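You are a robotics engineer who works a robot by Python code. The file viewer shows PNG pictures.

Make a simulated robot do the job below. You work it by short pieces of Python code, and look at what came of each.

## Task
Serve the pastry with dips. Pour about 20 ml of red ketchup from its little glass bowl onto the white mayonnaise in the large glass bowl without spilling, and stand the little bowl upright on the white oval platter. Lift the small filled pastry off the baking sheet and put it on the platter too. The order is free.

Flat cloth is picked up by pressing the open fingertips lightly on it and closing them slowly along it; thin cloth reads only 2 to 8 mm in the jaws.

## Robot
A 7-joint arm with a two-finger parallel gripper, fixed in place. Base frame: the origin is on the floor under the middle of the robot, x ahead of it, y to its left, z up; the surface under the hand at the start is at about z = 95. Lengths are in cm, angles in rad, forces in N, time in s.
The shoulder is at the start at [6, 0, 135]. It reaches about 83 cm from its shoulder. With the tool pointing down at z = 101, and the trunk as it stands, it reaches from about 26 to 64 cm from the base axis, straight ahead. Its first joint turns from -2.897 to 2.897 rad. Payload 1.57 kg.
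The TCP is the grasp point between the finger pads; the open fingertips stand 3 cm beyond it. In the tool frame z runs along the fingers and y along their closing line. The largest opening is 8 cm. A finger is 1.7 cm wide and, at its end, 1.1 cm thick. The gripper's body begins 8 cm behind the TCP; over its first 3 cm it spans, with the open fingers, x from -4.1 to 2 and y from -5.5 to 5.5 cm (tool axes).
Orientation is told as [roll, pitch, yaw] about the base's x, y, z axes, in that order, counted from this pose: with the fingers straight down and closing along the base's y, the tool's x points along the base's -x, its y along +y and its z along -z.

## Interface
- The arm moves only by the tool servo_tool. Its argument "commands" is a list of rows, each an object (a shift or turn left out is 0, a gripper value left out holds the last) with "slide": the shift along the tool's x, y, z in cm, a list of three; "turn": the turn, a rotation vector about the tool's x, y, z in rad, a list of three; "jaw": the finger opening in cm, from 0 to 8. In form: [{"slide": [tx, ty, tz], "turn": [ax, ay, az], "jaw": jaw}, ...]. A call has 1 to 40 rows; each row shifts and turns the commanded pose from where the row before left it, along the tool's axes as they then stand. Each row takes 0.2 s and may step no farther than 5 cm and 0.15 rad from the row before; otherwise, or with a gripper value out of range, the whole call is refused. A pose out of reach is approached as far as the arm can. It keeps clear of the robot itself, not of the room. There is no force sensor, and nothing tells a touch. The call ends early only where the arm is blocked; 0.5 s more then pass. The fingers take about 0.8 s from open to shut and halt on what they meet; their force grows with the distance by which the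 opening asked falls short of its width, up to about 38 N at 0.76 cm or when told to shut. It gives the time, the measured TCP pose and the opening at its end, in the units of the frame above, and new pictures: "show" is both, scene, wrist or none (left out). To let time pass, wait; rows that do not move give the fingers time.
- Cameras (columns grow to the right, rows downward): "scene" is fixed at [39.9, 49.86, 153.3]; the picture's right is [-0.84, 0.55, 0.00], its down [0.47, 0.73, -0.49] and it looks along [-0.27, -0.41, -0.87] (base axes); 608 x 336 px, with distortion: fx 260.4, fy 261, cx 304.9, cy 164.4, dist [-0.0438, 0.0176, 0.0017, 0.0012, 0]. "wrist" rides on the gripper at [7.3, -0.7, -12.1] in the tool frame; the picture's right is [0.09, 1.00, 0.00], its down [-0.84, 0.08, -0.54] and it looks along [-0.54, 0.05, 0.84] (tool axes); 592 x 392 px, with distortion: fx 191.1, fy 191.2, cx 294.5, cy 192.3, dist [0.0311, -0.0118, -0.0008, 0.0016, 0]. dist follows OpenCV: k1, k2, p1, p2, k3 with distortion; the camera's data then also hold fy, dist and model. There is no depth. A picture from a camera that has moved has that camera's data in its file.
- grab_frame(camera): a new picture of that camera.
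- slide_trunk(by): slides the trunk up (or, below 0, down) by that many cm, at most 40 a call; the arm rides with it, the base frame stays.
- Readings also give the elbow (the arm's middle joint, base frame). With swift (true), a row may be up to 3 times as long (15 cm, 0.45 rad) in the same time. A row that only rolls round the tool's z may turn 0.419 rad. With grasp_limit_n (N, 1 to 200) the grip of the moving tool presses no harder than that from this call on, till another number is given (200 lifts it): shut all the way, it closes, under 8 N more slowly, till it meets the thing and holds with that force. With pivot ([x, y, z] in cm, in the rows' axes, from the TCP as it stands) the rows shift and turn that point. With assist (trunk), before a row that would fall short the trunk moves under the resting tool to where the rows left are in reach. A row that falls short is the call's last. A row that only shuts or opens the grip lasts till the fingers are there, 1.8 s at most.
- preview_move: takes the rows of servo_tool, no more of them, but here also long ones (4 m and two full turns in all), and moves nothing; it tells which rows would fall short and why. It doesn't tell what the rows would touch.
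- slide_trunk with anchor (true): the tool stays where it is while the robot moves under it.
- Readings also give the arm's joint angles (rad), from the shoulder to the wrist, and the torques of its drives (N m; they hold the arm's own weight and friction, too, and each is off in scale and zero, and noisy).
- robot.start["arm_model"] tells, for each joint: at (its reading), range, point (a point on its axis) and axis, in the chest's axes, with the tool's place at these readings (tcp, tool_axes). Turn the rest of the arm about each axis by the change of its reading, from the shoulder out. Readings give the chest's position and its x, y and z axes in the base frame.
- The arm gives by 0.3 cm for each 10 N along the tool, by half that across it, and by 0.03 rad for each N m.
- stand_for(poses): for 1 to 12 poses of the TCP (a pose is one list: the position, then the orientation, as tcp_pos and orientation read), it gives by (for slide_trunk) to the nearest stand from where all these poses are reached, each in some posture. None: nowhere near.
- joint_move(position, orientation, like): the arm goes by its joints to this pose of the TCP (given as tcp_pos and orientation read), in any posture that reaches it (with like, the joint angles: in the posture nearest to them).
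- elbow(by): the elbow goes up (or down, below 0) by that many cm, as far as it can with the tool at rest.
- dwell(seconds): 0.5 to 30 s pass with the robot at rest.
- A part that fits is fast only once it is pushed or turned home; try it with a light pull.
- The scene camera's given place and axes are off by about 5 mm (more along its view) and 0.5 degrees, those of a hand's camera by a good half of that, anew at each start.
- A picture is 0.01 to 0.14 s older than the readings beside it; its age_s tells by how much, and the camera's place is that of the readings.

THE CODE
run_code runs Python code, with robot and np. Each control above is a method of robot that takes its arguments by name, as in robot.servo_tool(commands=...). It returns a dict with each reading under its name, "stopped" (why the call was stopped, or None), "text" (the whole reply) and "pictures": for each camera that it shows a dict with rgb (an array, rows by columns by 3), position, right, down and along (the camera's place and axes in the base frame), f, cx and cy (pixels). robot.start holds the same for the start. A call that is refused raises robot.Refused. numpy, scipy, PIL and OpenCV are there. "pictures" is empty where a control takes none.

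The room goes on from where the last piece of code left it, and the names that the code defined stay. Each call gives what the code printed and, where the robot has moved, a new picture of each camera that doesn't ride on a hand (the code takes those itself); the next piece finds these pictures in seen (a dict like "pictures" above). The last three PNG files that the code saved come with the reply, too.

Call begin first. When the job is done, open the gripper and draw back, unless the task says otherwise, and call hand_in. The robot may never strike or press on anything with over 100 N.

Request:
begin()

```text
The code runs in /workdir/runs/start0.
time: 0.0
tcp_pos: [32.69, 32.14, 127.69]
orientation: [-0.001, 0.003, 0.001]
opening: 8.01
joint angles: [0.016, 1.861, -1.356, 1.691, -1.253, 1.738, -1.408]
joint torques: [-0.33, 9.85, 5.44, -2.2, 0.04, -0.07, 0.04]
elbow: [34.43, 2.8, 144.05]
trunk travel left (down, up): [-72.5, 26.5]
chest position: [-0.05, -0.01, 134.99]
chest axes: [[1.0, 0.0004, 0.0], [-0.0004, 1.0, 0.0], [0.0, 0.0, 1.0]]
at 0 s; pictures: scene
```

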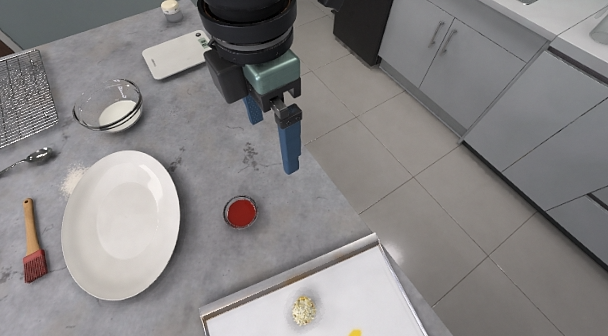

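```python
import numpy as np, cv2
from PIL import Image
print(robot.start.keys())
print(robot.start['arm_model'])
def save(p,name,s=2):
    im=Image.fromarray(p['rgb']); im=im.resize((im.width*s,im.height*s),Image.LANCZOS); im.save(name)
a=robot.grab_frame(camera='scene'); b=robot.grab_frame(camera='wrist')
ps=a['pictures']['scene']; pw=b['pictures']['wrist']
for p in (ps,pw): print({k:v for k,v in p.items() if k!='rgb'})
save(ps,'s.png',3); save(pw,'w.png',3)
print(b['text'])
```

```text
dict_keys(['stopped', 'text', 'time', 'tcp_pos', 'orientation', 'opening', 'joint angles', 'joint torques', 'elbow', 'trunk travel left (down, up)', 'chest position', 'chest axes', 'pictures', 'arm_model'])
{'at': [0.01553, 1.86035, -1.3563, 1.69192, -1.25262, 1.73922, -1.40761], 'range': [[-2.86234, 2.86234], [-1.15192, 2.16421], [-2.56563, 2.56563], [0.03491, 2.56563], [-2.86234, 2.86234], [-2.00713, 2.00713], [-3.00197, 3.00197]], 'point': [[6.0, 0.0, 9.0], [6.0, 0.0, 0.0], [14.62, -0.13, 2.57], [34.61, 2.51, 9.18], [35.92, 12.16, 11.73], [32.64, 32.0, 15.16], [32.64, 32.0, 8.16]], 'axis': [[0.0, 0.0, -1.0], [-0.0155, -0.9999, 0.0], [0.9582, -0.0149, 0.2856], [-0.2823, -0.2085, 0.9364], [-0.161, 0.9725, 0.168], [-0.9866, -0.1634, 0.0003], [-0.0003, 0.0004, -1.0]], 'slides': [False, False, False, False, False, False, False], 'tcp': [32.63, 32.01, -7.34], 'tool_axes': [[-1.0, -0.001, 0.0003], [-0.001, 1.0, 0.0004], [-0.0003, 0.0004, -1.0]]}
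{'position': array([ 39.9 ,  49.86, 153.3 ]), 'right': array([-0.8379,  0.5459,  0.    ]), 'down': array([ 0.4747,  0.7286, -0.4937]), 'along': array([-0.2695, -0.4137, -0.8696]), 'f': 260.4, 'cx': 304.9, 'cy': 164.4, 'fy': 261.0, 'dist': array([-0.0438,  0.0176,  0.0017,  0.0012,  0.    ]), 'model': 'radial', 'age_s': 0.038}
{'position': array([ 25.29,  31.34, 139.75]), 'right': array([-9.130e-02,  9.958e-01, -2.000e-04]), 'down': array([0.8374, 0.0768, 0.5412]), 'along': array([ 0.539 ,  0.0492, -0.8409]), 'f': 191.1, 'cx': 294.5, 'cy': 192.3, 'fy': 191.2, 'dist': array([ 0.0311, -0.0118, -0.0008,  0.0016,  0.    ]), 'model': 'radial', 'age_s': 0.042}
taken
at 0 s; pictures: s.png, w.png
```

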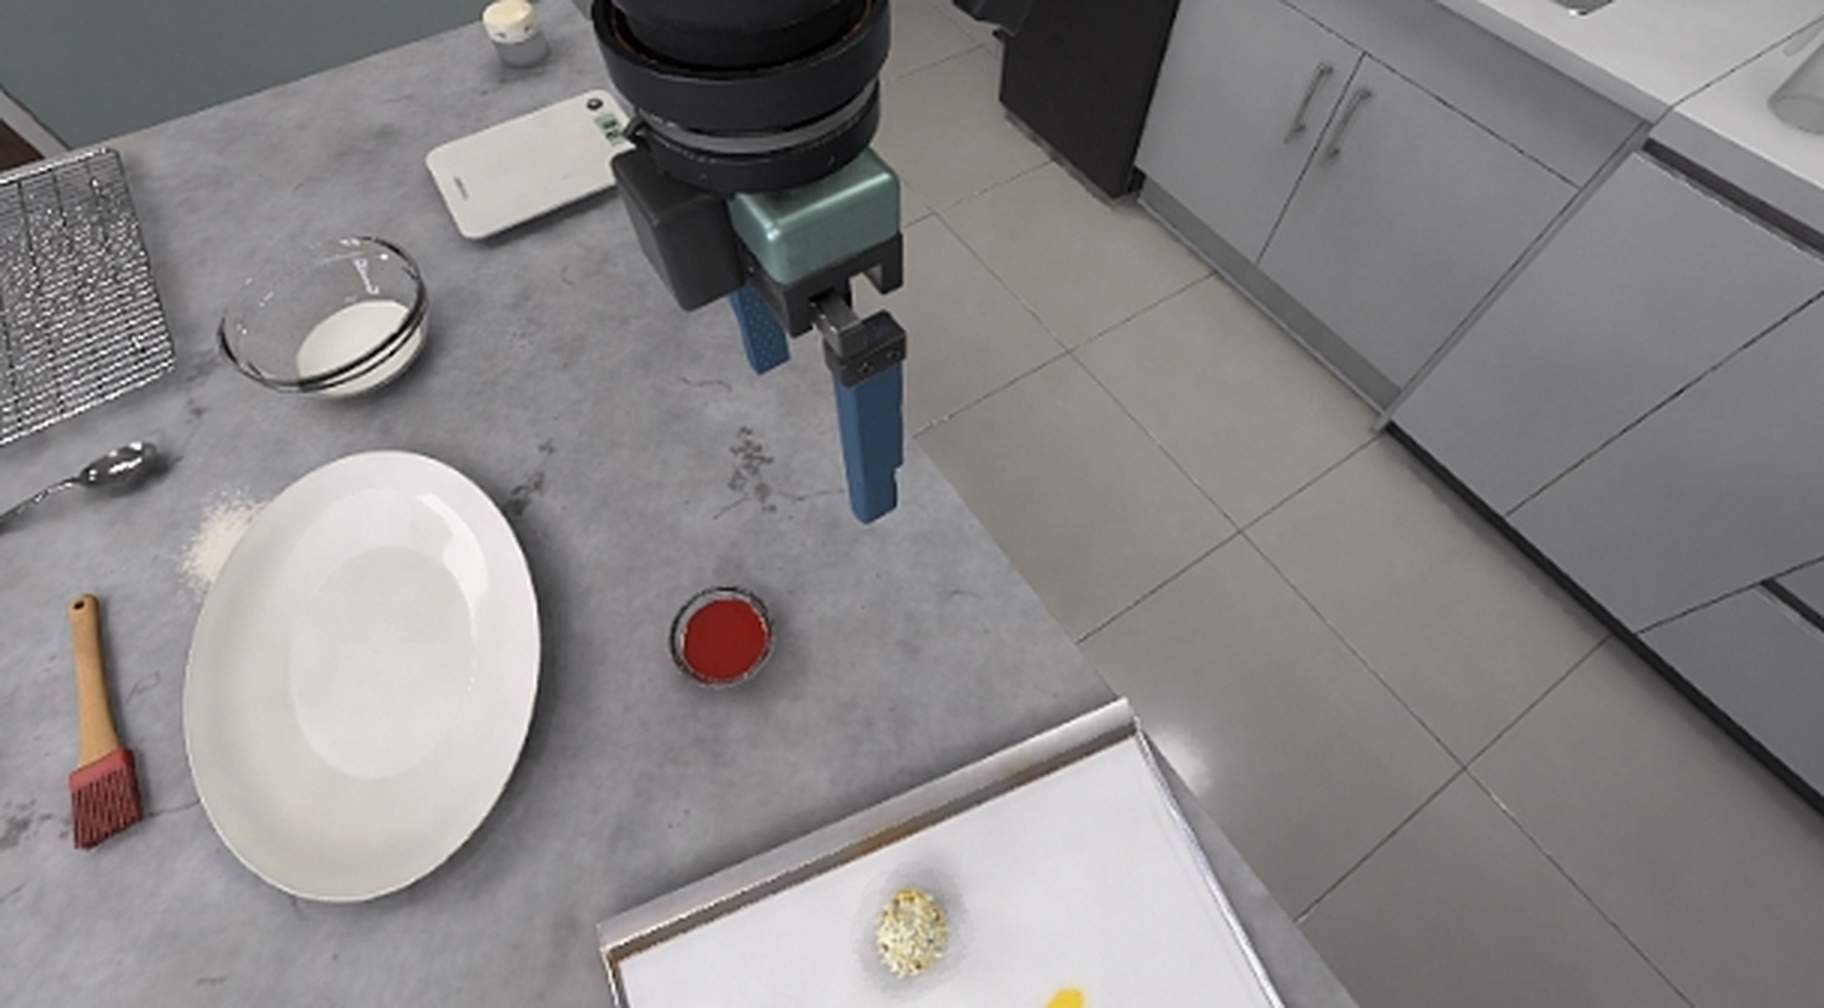

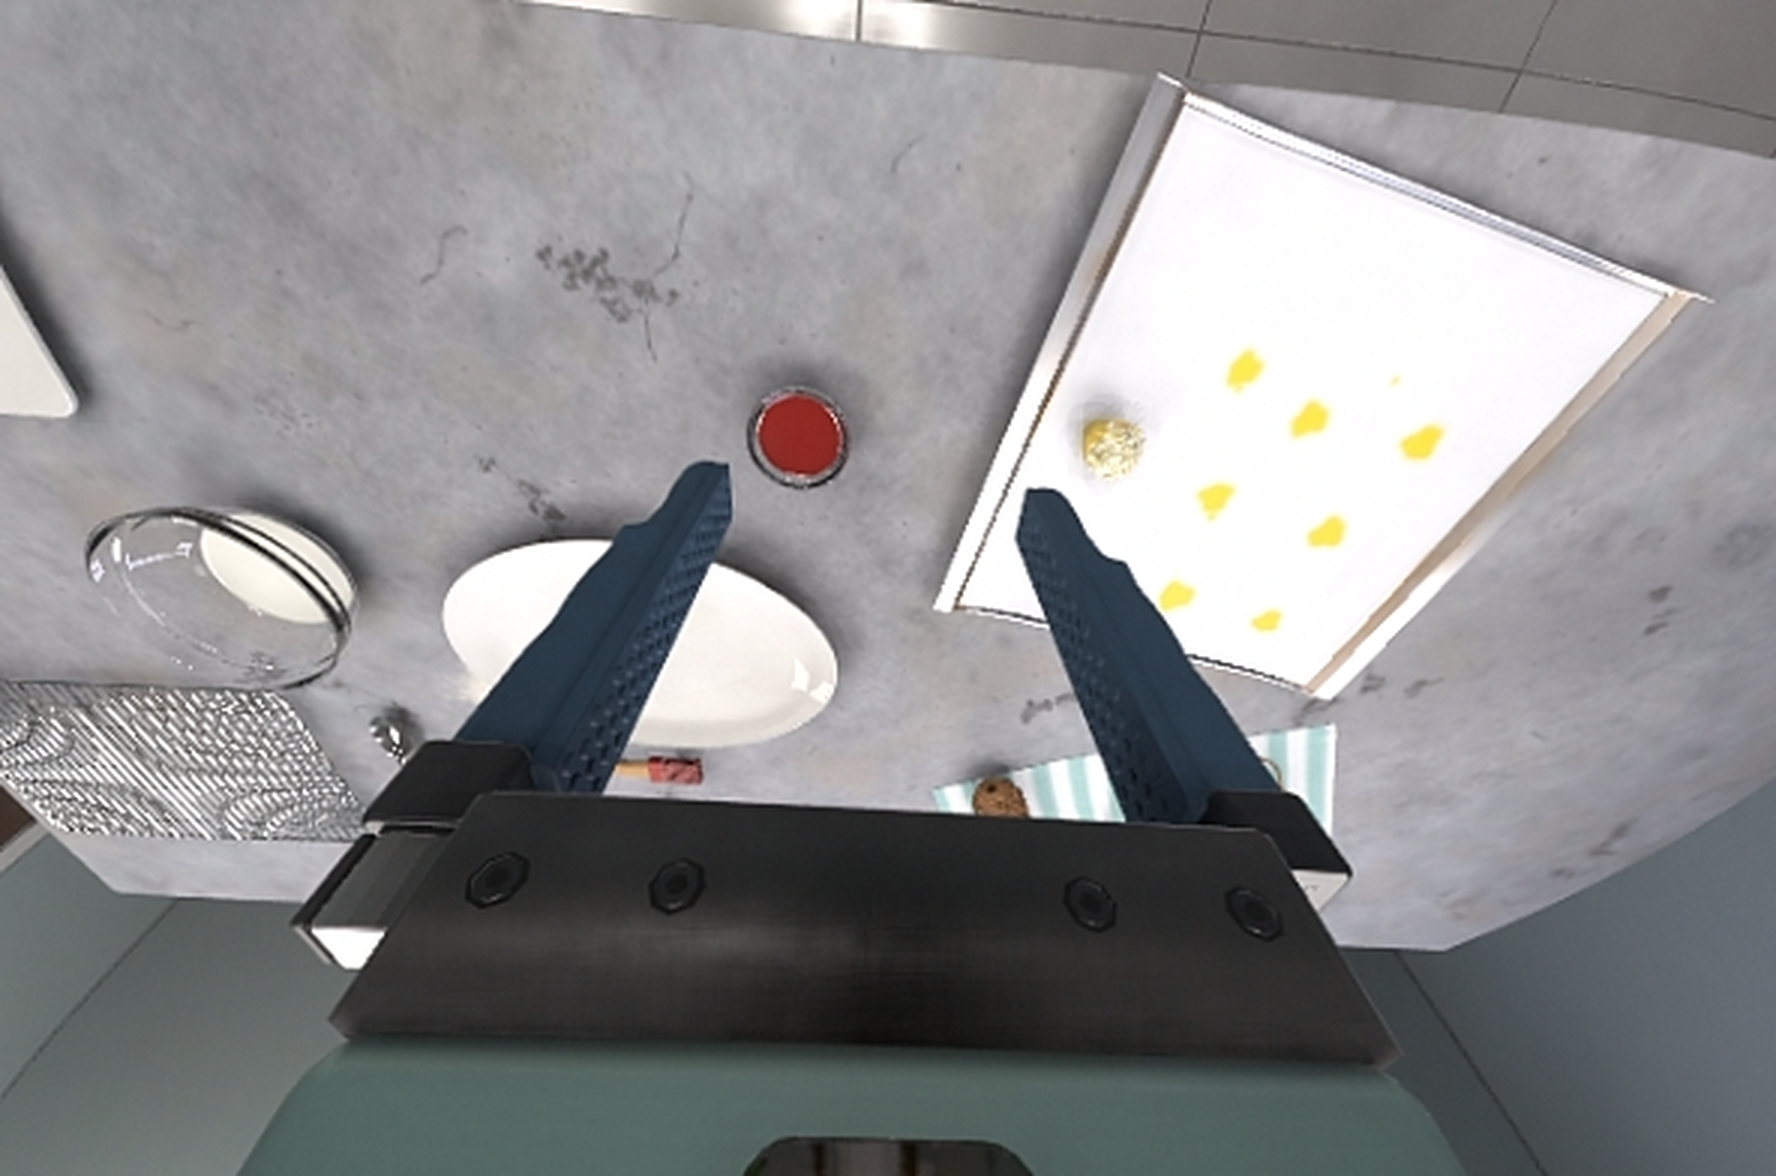

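```python
from scipy.spatial.transform import Rotation as Rot
from scipy.optimize import least_squares
def Kof(p): return np.array([[p['f'],0,p['cx']],[0,p['fy'],p['cy']],[0,0,1.]])
def ray(p,u,v):
    n=cv2.undistortPoints(np.array([[[u,v]]],float),Kof(p),np.array(p['dist'],float))[0,0]
    d=n[0]*np.array(p['right'])+n[1]*np.array(p['down'])+np.array(p['along'])
    return np.array(p['position'],float),d/np.linalg.norm(d)
def onz(p,u,v,z):
    o,d=ray(p,u,v); return o+d*(z-o[2])/d[2]
def proj(p,X):
    X=np.atleast_2d(np.array(X,float))-np.array(p['position'])
    C=np.stack([X@p['right'],X@p['down'],X@p['along']],1)
    uv,_=cv2.projectPoints(C,np.zeros(3),np.zeros(3),Kof(p),np.array(p['dist'],float))
    return uv[:,0,:]
def tri(obs):
    A=np.zeros((3,3));b=np.zeros(3);rs=[]
    for p,u,v in obs:
        o,d=ray(p,u,v);M=np.eye(3)-np.outer(d,d);A+=M;b+=M@o;rs.append((o,M))
    X=np.linalg.solve(A,b)
    return X,[round(float(np.linalg.norm(M@(X-o))),2) for o,M in rs]
np.set_printoptions(precision=2,suppress=True)
ps0,pw0=ps,pw
print('ketchup',tri([(ps,725/3,640/3),(pw,800/3,435/3)]))
print('pastry',tri([(ps,912/3,932/3),(pw,1113/3,448/3)]))
print('mayo',tri([(ps,362/3,347/3),(pw,272/3,566/3)]))
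print('sheet corner',tri([(ps,1127/3,699/3),(pw,1159/3,73/3)]))
print('sheet corner',tri([(ps,598/3,927/3),(pw,934/3,609/3)]))
print('stain',tri([(ps,746/3,432/3),(pw,545/3,252/3)]))
for n,u,v in [('platter top',385,451),('bot',350,902),('l',185,700),('r',540,640),('c',380,660)]:
    print(n,onz(ps,u/3,v/3,97))
for n,u,v in [('l',670,640),('r',775,635),('t',722,587),('b',722,688)]:
    print(n,onz(ps,u/3,v/3,99))
```

```text
ketchup (array([41.05, 25.91, 96.23]), [0.43, 0.43])
pastry (array([39.64, 49.96, 97.25]), [0.46, 0.46])
mayo (array([ 58.65, -22.44,  94.09]), [0.1, 0.1])
sheet corner (array([18.36, 45.93, 96.72]), [0.46, 0.46])
sheet corner (array([56.75, 38.71, 96.07]), [0.37, 0.37])
stain (array([30.63,  7.52, 93.05]), [0.38, 0.38])
platter top [58.86 -5.76 97.  ]
bot [69.98 28.5  97.  ]
l [77.21  8.2  97.  ]
r [53.17 18.24 97.  ]
c [64.03 13.1  97.  ]
l [44.64 24.56 99.  ]
r [38.03 28.38 99.  ]
t [39.61 22.89 99.  ]
b [43.01 29.78 99.  ]
at 0 s; pictures: none, as the robot has not moved
```

```python
R0=np.diag([-1.,1,-1])
def Rof(o): return Rot.from_euler('xyz',o).as_matrix()@R0
def ori(R): return Rot.from_matrix(R@R0.T).as_euler('xyz')
state={'r':robot.start}
def cur():
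    r=state['r']; return np.array(r['tcp_pos'],float),Rof(r['orientation'])
def rows_to(p0,Ra,p1,Rb,step=3.0,astep=0.12,jaw=None,nmin=1,smooth=True):
    p1=np.array(p1,float)
    rv=Rot.from_matrix(Ra.T@Rb).as_rotvec()
    k=1.5 if smooth else 1
    n=max(nmin,int(np.ceil(k*np.linalg.norm(p1-p0)/step)),int(np.ceil(k*np.linalg.norm(rv)/astep)))
    t=np.linspace(0,1,n+1); s=3*t**2-2*t**3 if smooth else t
    rows=[]
    for i in range(n):
        Ri=Ra@Rot.from_rotvec(rv*s[i]).as_matrix()
        r={'slide':(Ri.T@((p1-p0)*(s[i+1]-s[i]))).tolist(),'turn':(rv*(s[i+1]-s[i])).tolist()}
        if jaw is not None: r['jaw']=jaw
        rows.append(r)
    return rows
def run(rows,**kw):
    for i in range(0,len(rows),40):
        r=robot.servo_tool(commands=rows[i:i+40],**kw); state['r']=r
        if r['stopped']: print('STOPPED',r['stopped'],r['text']); break
    return r
def go(p1,Rb=None,step=4.0,astep=0.13,jaw=None,nmin=1,quiet=False,**kw):
    p0,Ra=cur()
    if Rb is None: Rb=Ra
    r=run(rows_to(p0,Ra,p1,Rb,step,astep,jaw,nmin),**kw)
    if not quiet: print('t',r['time'],'tcp',r['tcp_pos'],'ori',r['orientation'],'open',r['opening'],'q',r['joint angles'],'elbow',r['elbow'])
    return r
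def prev(p1,Rb):
    p0,Ra=cur()
    r=robot.preview_move(commands=rows_to(p0,Ra,p1,Rb,5,0.15,smooth=False)[:40]); print(r['text']); return r
def W(): return robot.grab_frame(camera='wrist')['pictures']['wrist']
def S(): return robot.grab_frame(camera='scene')['pictures']['scene']
def crop(p,box,name,s=6,pts=None):
    x0,y0,x1,y1=box
    im=np.array(Image.fromarray(p['rgb']).crop(box).resize(((x1-x0)*s,(y1-y0)*s),Image.BICUBIC))
    if pts is not None:
        for u,v in pts: cv2.circle(im,(int(round((u-x0+.5)*s-.5)),int(round((v-y0+.5)*s-.5))),1,(0,255,0),-1)
    if name: Image.fromarray(im).save(name)
    return im
V={}
go([42,26,112],Rof([0,0,0])); V['k1']=W(); save(V['k1'],'a.png',3)
go([33,26,106],Rof([0,0,0])); V['k2']=W(); save(V['k2'],'b.png',3)
```

```text
t 2.1 tcp [41.91, 25.89, 111.77] ori [-0.001, 0.003, 0.001] open 8.01 q [0.22, 1.606, -1.621, 1.689, -1.541, 1.517, -1.676] elbow [36.03, -3.42, 136.04]
t 3.4 tcp [32.89, 25.84, 106.19] ori [0.001, -0.003, 0.0] open 8.01 q [0.223, 1.532, -1.747, 1.988, -1.681, 1.426, -1.367] elbow [35.77, -3.5, 133.17]
at 3 s; pictures: scene, a.png, b.png
```

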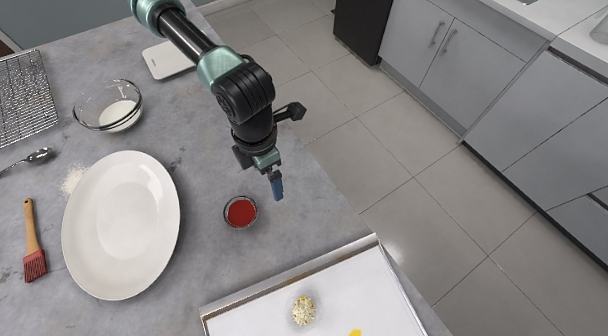

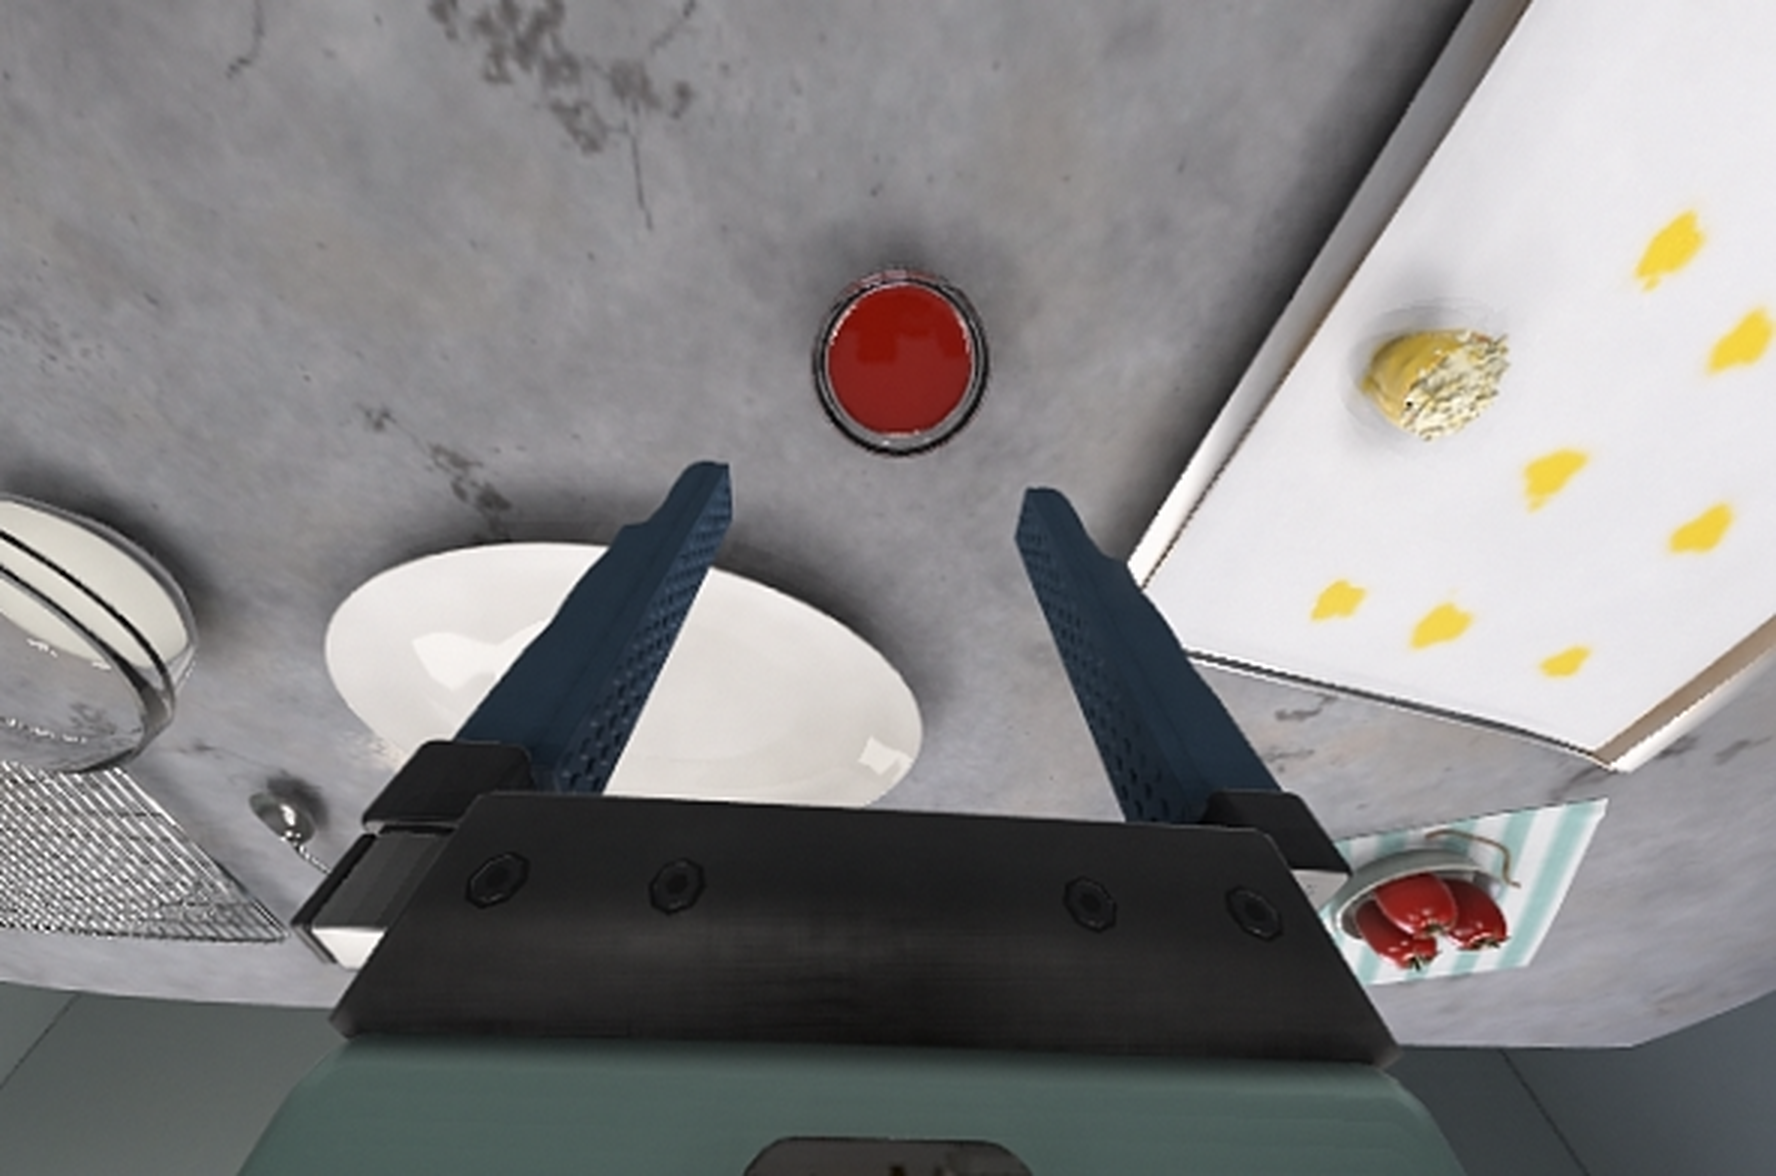

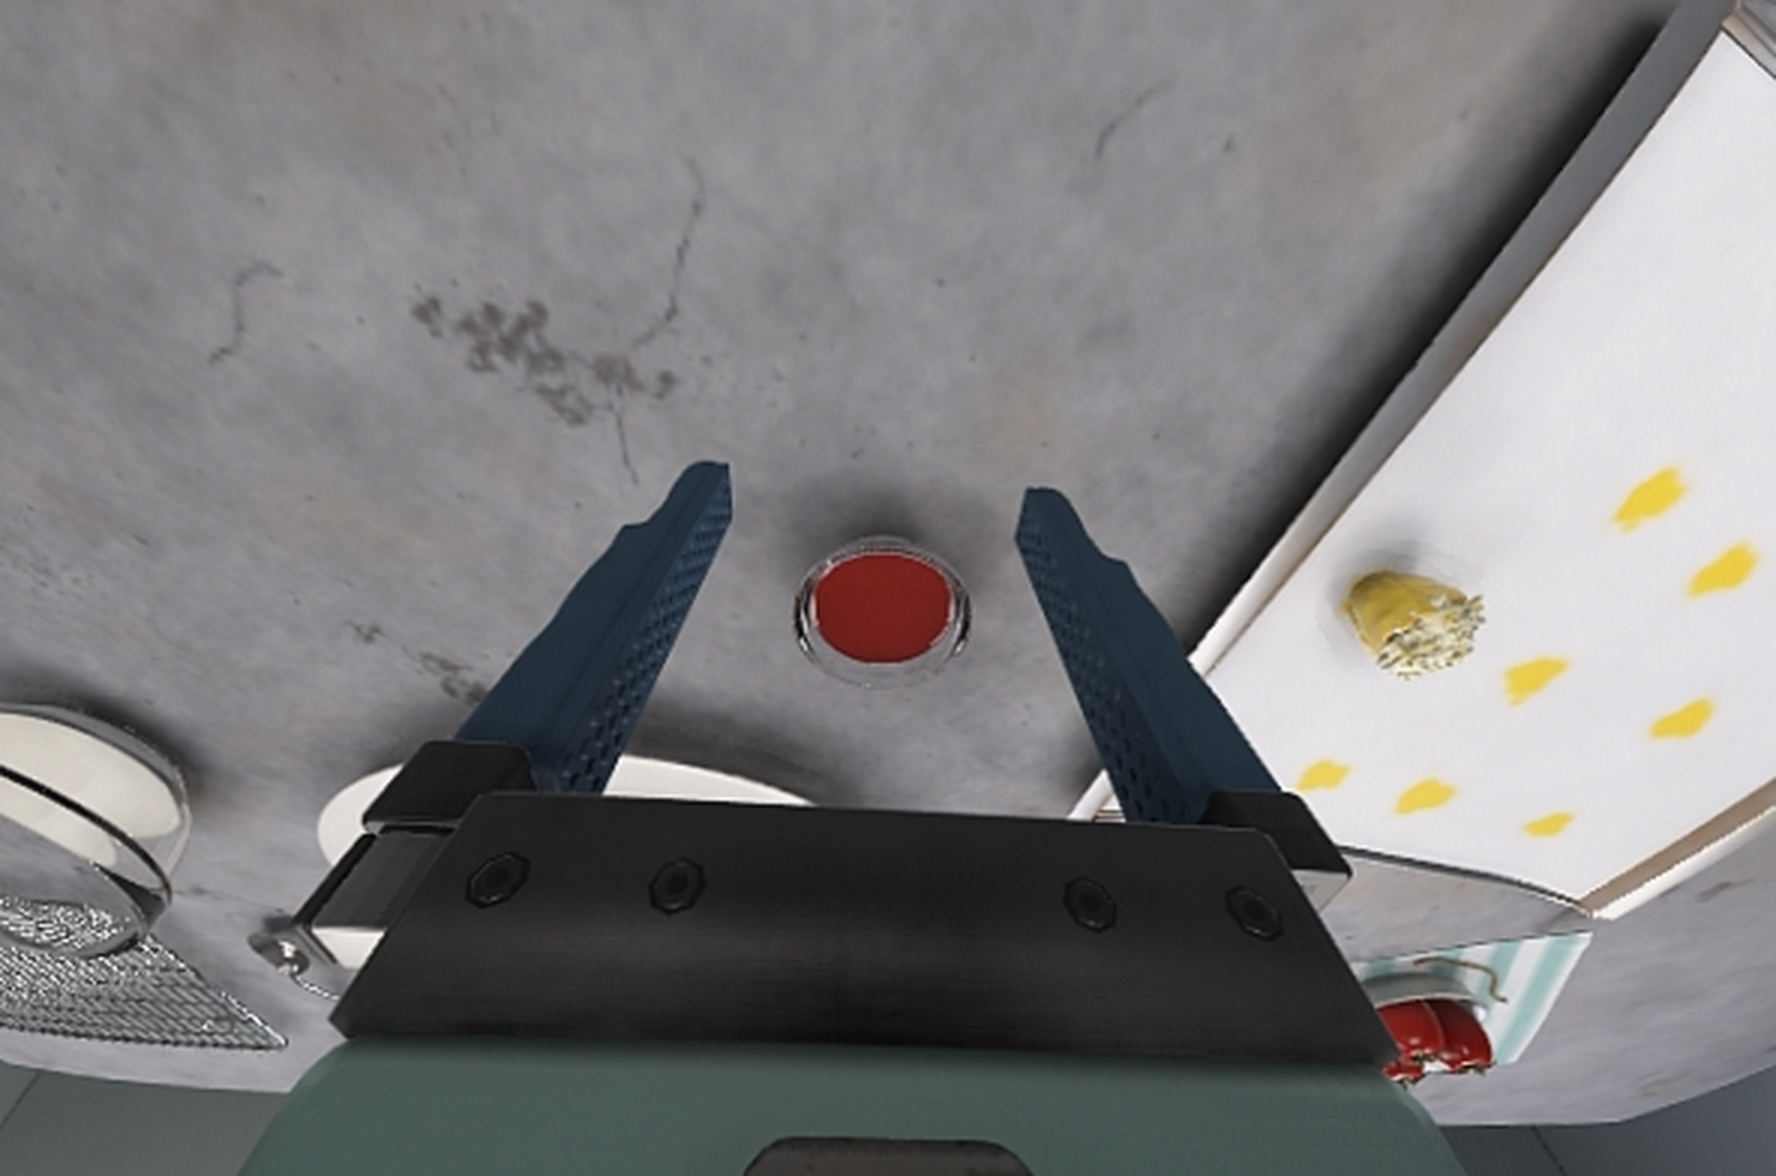

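```python
go([36,26,108],Rof([0,0,0]),quiet=True)
go([47,26,105],Rof([0,0,0])); V['k3']=W()
go([41,26,105],Rof([0,0,0])); V['k4']=W()
go([41,22,106],Rof([0,0,1.2])); V['k5']=W()
go([41,30,106],Rof([0,0,-1.0])); V['k6']=W()
ims=[]
for k in ['k1','k2','k3','k4','k5','k6']:
    u,v=proj(V[k],[41,26,97])[0].astype(int)
    ims.append(crop(V[k],(u-55,v-55,u+55,v+55),None,5))
Image.fromarray(np.vstack([np.hstack(ims[:3]),np.hstack(ims[3:])])).save('a.png')
save(V['k5'],'b.png',2)
```

```text
t 5.7 tcp [46.95, 25.84, 104.95] ori [0.002, 0.0, 0.002] open 8.01 q [0.155, 1.508, -1.735, 1.443, -1.613, 1.401, -1.847] elbow [35.91, -1.51, 132.78]
t 6.7 tcp [41.12, 26.07, 105.02] ori [0.0, -0.003, -0.001] open 8.01 q [0.206, 1.491, -1.737, 1.688, -1.674, 1.415, -1.646] elbow [35.83, -3.18, 132.35]
t 9.9 tcp [40.97, 22.09, 106.0] ori [-0.002, 0.006, 1.196] open 8.01 q [0.328, 1.576, -1.756, 1.806, -1.609, 1.395, -2.857] elbow [35.4, -6.9, 134.08]
t 15.3 tcp [40.99, 30.14, 105.91] ori [-0.001, 0.007, -0.998] open 8.01 q [0.084, 1.534, -1.714, 1.583, -1.606, 1.422, -0.639] elbow [36.11, 0.38, 132.77]
at 15 s; pictures: scene, a.png, b.png
```

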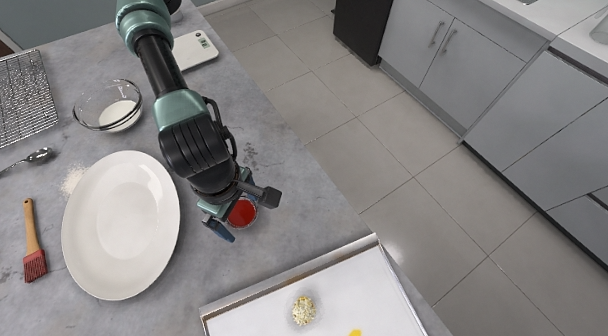

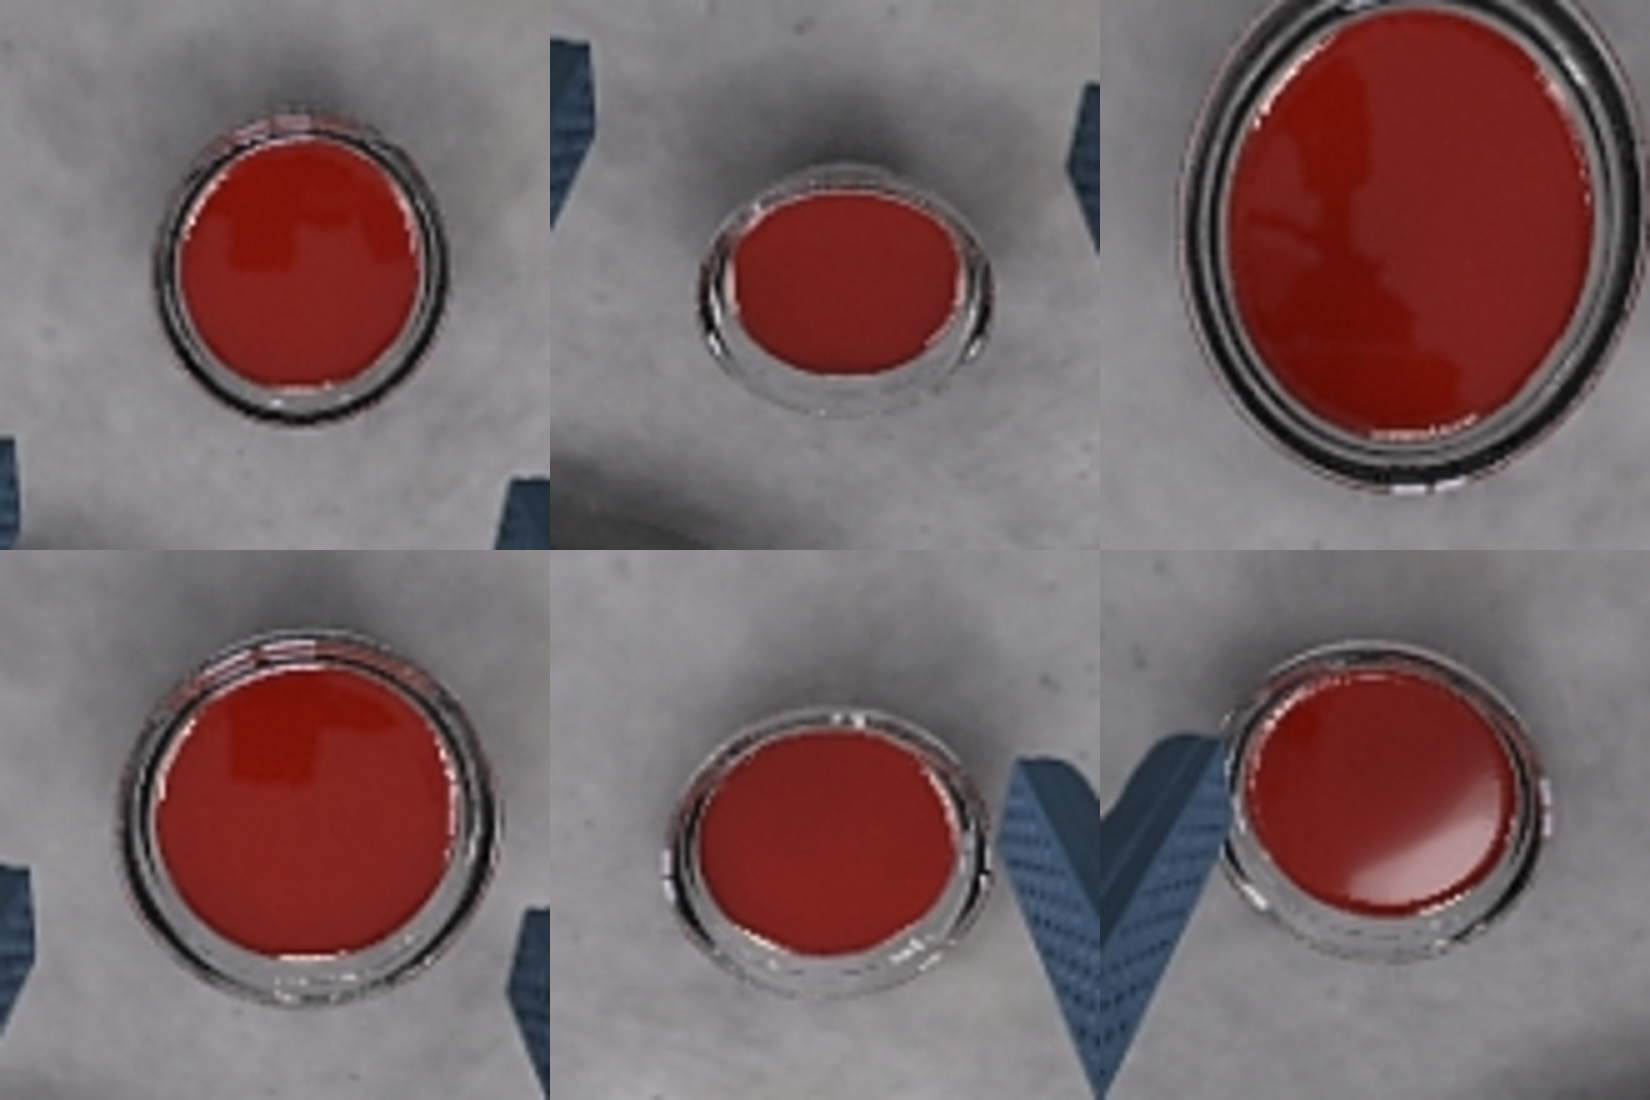

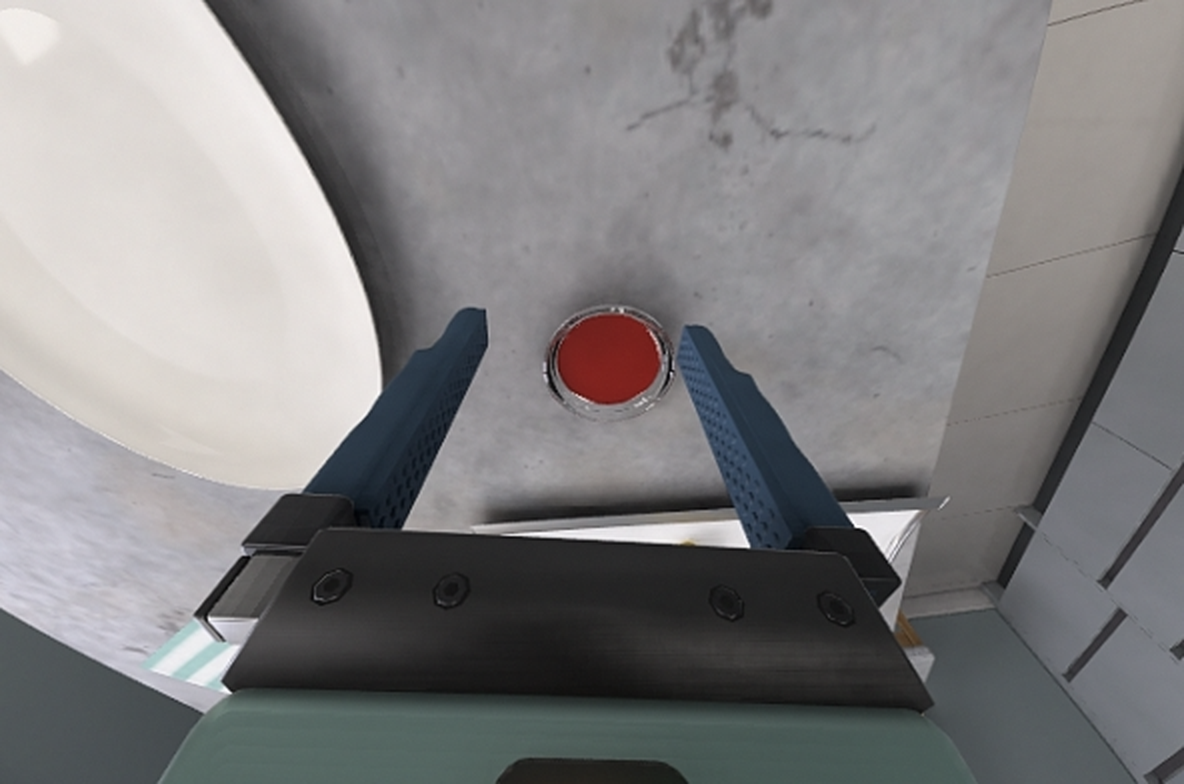

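```python
def corr(p,x):
    # x: rotvec(3), shift(3) in camera axes
    M=np.stack([p['right'],p['down'],p['along']],1)
    U,_,Vt=np.linalg.svd(M);M=U@Vt
    M2=M@Rot.from_rotvec(x[:3]).as_matrix()
    q=dict(p); q['position']=np.array(p['position'])+M@x[3:6]; q['right'],q['down'],q['along']=M2.T
    return q
def rays(p,uv):
    n=cv2.undistortPoints(np.array(uv,float).reshape(-1,1,2),Kof(p),np.array(p['dist'],float))[:,0]
    d=n[:,:1]*p['right']+n[:,1:]*p['down']+p['along']
    return d/np.linalg.norm(d,axis=1,keepdims=True)
def onzs(p,uv,z):
    d=rays(p,uv);o=np.array(p['position']);return o+d*((z-o[2])/d[:,2:])
def ortho(p,x0,x1,y0,y1,z,res=0.1):
    xs=np.arange(x0,x1,res);ys=np.arange(y0,y1,res)
    X,Y=np.meshgrid(xs,ys,indexing='ij')
    P=np.stack([X.ravel(),Y.ravel(),np.full(X.size,z)],1)
    uv=proj(p,P).reshape(len(xs),len(ys),2).astype(np.float32)
    dep=((P-p['position'])@p['along']).reshape(X.shape)
    Cn=np.linalg.norm(P-p['position'],axis=1).reshape(X.shape)
    uv[dep/Cn<0.45]=-10
    return cv2.remap(p['rgb'],uv[...,0],uv[...,1],cv2.INTER_CUBIC),uv
fm=np.ones((392,592),np.uint8)
cv2.fillPoly(fm,[np.array([(225,148),(250,150),(250,180),(208,262),(368,268),(333,180),(337,157),(360,157),(435,260),(470,350),(592,392),(0,392),(90,310),(135,245)])],0)
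V['k0']=pw0
keys=['k0','k1','k2','k3','k4','k5','k6']
def matches(keys,xc,zt,box=(20,56,-10,42)):
    O={}
    for k in keys:
        im,uv=ortho(corr(V[k],xc),*box,zt)
        g=cv2.cvtColor(im,cv2.COLOR_RGB2GRAY).astype(np.float32)
        g=cv2.GaussianBlur(g,(0,0),1.2)-cv2.GaussianBlur(g,(0,0),7)
        m=cv2.remap(fm,uv[...,0],uv[...,1],cv2.INTER_NEAREST)
        X,Y=np.meshgrid(np.arange(box[0],box[1],.1),np.arange(box[2],box[3],.1),indexing='ij')
        m[np.hypot(X-41.5,Y-26)<7]=0; m[X>49]=0; m[Y>36]=0
        O[k]=(g,uv,cv2.erode(m,np.ones((9,9),np.uint8)))
    out=[];h=18;sr=10
    for i,a in enumerate(keys):
        for b in keys[i+1:]:
            ga,ua,ma=O[a];gb,ub,mb=O[b]
            for r in range(h+sr,ga.shape[0]-h-sr,20):
                for c in range(h+sr,ga.shape[1]-h-sr,20):
                    if ma[r-h:r+h+1,c-h:c+h+1].min()==0 or mb[r-h-sr:r+h+sr+1,c-h-sr:c+h+sr+1].min()==0: continue
                    res=cv2.matchTemplate(gb[r-h-sr:r+h+sr+1,c-h-sr:c+h+sr+1],ga[r-h:r+h+1,c-h:c+h+1],cv2.TM_CCOEFF_NORMED)
                    _,mx,_,(j,ii)=cv2.minMaxLoc(res)
                    if mx<0.8 or min(j,ii)==0 or max(j,ii)==2*sr: continue
                    dj=0.5*(res[ii,j-1]-res[ii,j+1])/(res[ii,j-1]-2*mx+res[ii,j+1]);di=0.5*(res[ii-1,j]-res[ii+1,j])/(res[ii-1,j]-2*mx+res[ii+1,j])
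                    rr,cc=r+ii-sr+di,c+j-sr+dj
                    ubb=[cv2.getRectSubPix(np.ascontiguousarray(ub[...,t]),(1,1),(cc,rr))[0,0] for t in (0,1)]
                    out.append((a,b,ua[r,c],np.array(ubb)))
    return out
xc=np.zeros(6);zt=95
for it in range(2):
    M=matches(keys,xc,zt)
    G={}
    for a,b,ua,ub in M: G.setdefault((a,b),[]).append((ua,ub))
    def f(x):
        r=[]
        for (a,b),l in G.items():
            l=np.array(l)
            r.append((onzs(corr(V[a],x),l[:,0],x[6])-onzs(corr(V[b],x),l[:,1],x[6]))[:,:2].ravel()/0.1/np.sqrt(len(l))*2)
        r.append(x[:3]/0.005);r.append(x[3:6]/0.3)
        return np.concatenate(r)
    s=least_squares(f,np.r_[xc,zt],loss='soft_l1');xc=s.x[:6];zt=s.x[6]
    print(len(M),np.round(s.x*1000)/1000,xc[:3]*57.3,np.sqrt(np.diag(np.linalg.inv(s.jac.T@s.jac))))
for (a,b),l in G.items():
    l=np.array(l);d=(onzs(corr(V[a],xc),l[:,0],zt)-onzs(corr(V[b],xc),l[:,1],zt))[:,:2];print(a,b,len(l),d.mean(0),d.std(0))
```

```text
589 [-0.01  0.01 -0.    0.12  0.53 -0.05 95.9 ] [-0.59  0.39 -0.25] [0.   0.   0.   0.04 0.19 0.3  0.35]
526 [-0.01  0.01 -0.01  0.11  0.52 -0.01 95.88] [-0.58  0.39 -0.26] [0.   0.   0.   0.04 0.19 0.29 0.35]
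k0 k1 59 [-0.18  0.02] [0.02 0.01]
k0 k2 101 [-0.06  0.03] [0.03 0.01]
k0 k3 17 [0.01 0.03] [0.02 0.02]
k0 k4 34 [-0.07 -0.06] [0.01 0.02]
k0 k5 32 [0.01 0.09] [0.02 0.03]
k0 k6 67 [ 0.07 -0.  ] [0.03 0.02]
k1 k2 40 [ 0.1 -0. ] [0.01 0.01]
k1 k3 19 [0.18 0.01] [0.02 0.02]
k1 k4 34 [ 0.09 -0.09] [0.01 0.02]
k1 k5 2 [ 0.2  -0.04] [0.01 0.  ]
k2 k3 7 [ 0.08 -0.02] [0.02 0.01]
k2 k4 21 [-0.   -0.09] [0.02 0.02]
k2 k5 19 [0.05 0.05] [0.02 0.03]
k2 k6 32 [ 0.1  -0.03] [0.04 0.02]
k3 k4 15 [-0.08 -0.09] [0.01 0.01]
k3 k5 3 [ 0.02 -0.08] [0.01 0.02]
k4 k5 1 [0.08 0.03] [0. 0.]
k5 k6 23 [ 0.04 -0.06] [0.02 0.02]
at 15 s; pictures: none, as the robot has not moved
```

```python
go([41,26,110],Rof([0,0,0.5]))
def RT(yaw,lean):
    # lean>0: fingers point forward (along yaw direction), camera underneath
    return Rot.from_euler('z',yaw).as_matrix()@Rot.from_euler('y',-lean).as_matrix()@R0
print(RT(0,0.6)[:,2])
prev([40,24,104],RT(0.9,0.7))
```

```text
t 19.2 tcp [41.1, 25.94, 109.94] ori [0.005, -0.004, 0.495] open 8.01 q [0.223, 1.618, -1.665, 1.728, -1.539, 1.466, -2.136] elbow [35.94, -3.73, 135.36]
[ 0.56  0.   -0.83]
every row is in reach
at 19 s; pictures: scene
```

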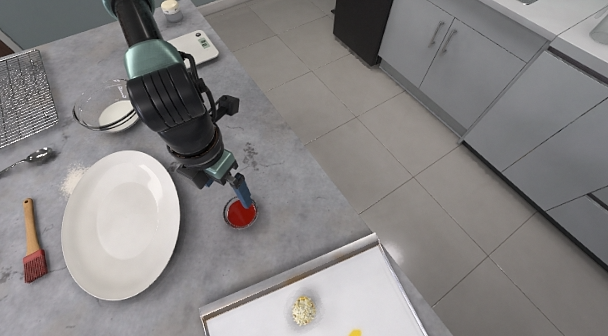

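```python
go([41,25.5,107],RT(0.9,0.45)); V['k7']=W()
go([40.5,25,103.5],RT(0.9,0.8)); V['k8']=W()
save(V['k8'],'b.png',3)
ims=[]
for k in ['k7','k8']:
    u,v=proj(V[k],[41.5,26,97.5])[0].astype(int)
    ims.append(crop(V[k],(u-55,v-55,u+55,v+55),None,8))
Image.fromarray(np.hstack(ims)).save('a.png')
```

```text
t 21.0 tcp [40.69, 25.54, 106.98] ori [-0.006, -0.446, 0.904] open 8.01 q [0.499, 1.531, -1.785, 2.121, -2.056, 1.096, -2.299] elbow [33.72, -11.37, 132.5]
t 22.5 tcp [40.68, 25.04, 103.69] ori [0.001, -0.802, 0.901] open 8.01 q [0.744, 1.29, -2.0, 2.243, -2.705, 0.871, -2.166] elbow [28.81, -17.42, 125.02]
at 22 s; pictures: scene, b.png, a.png
```

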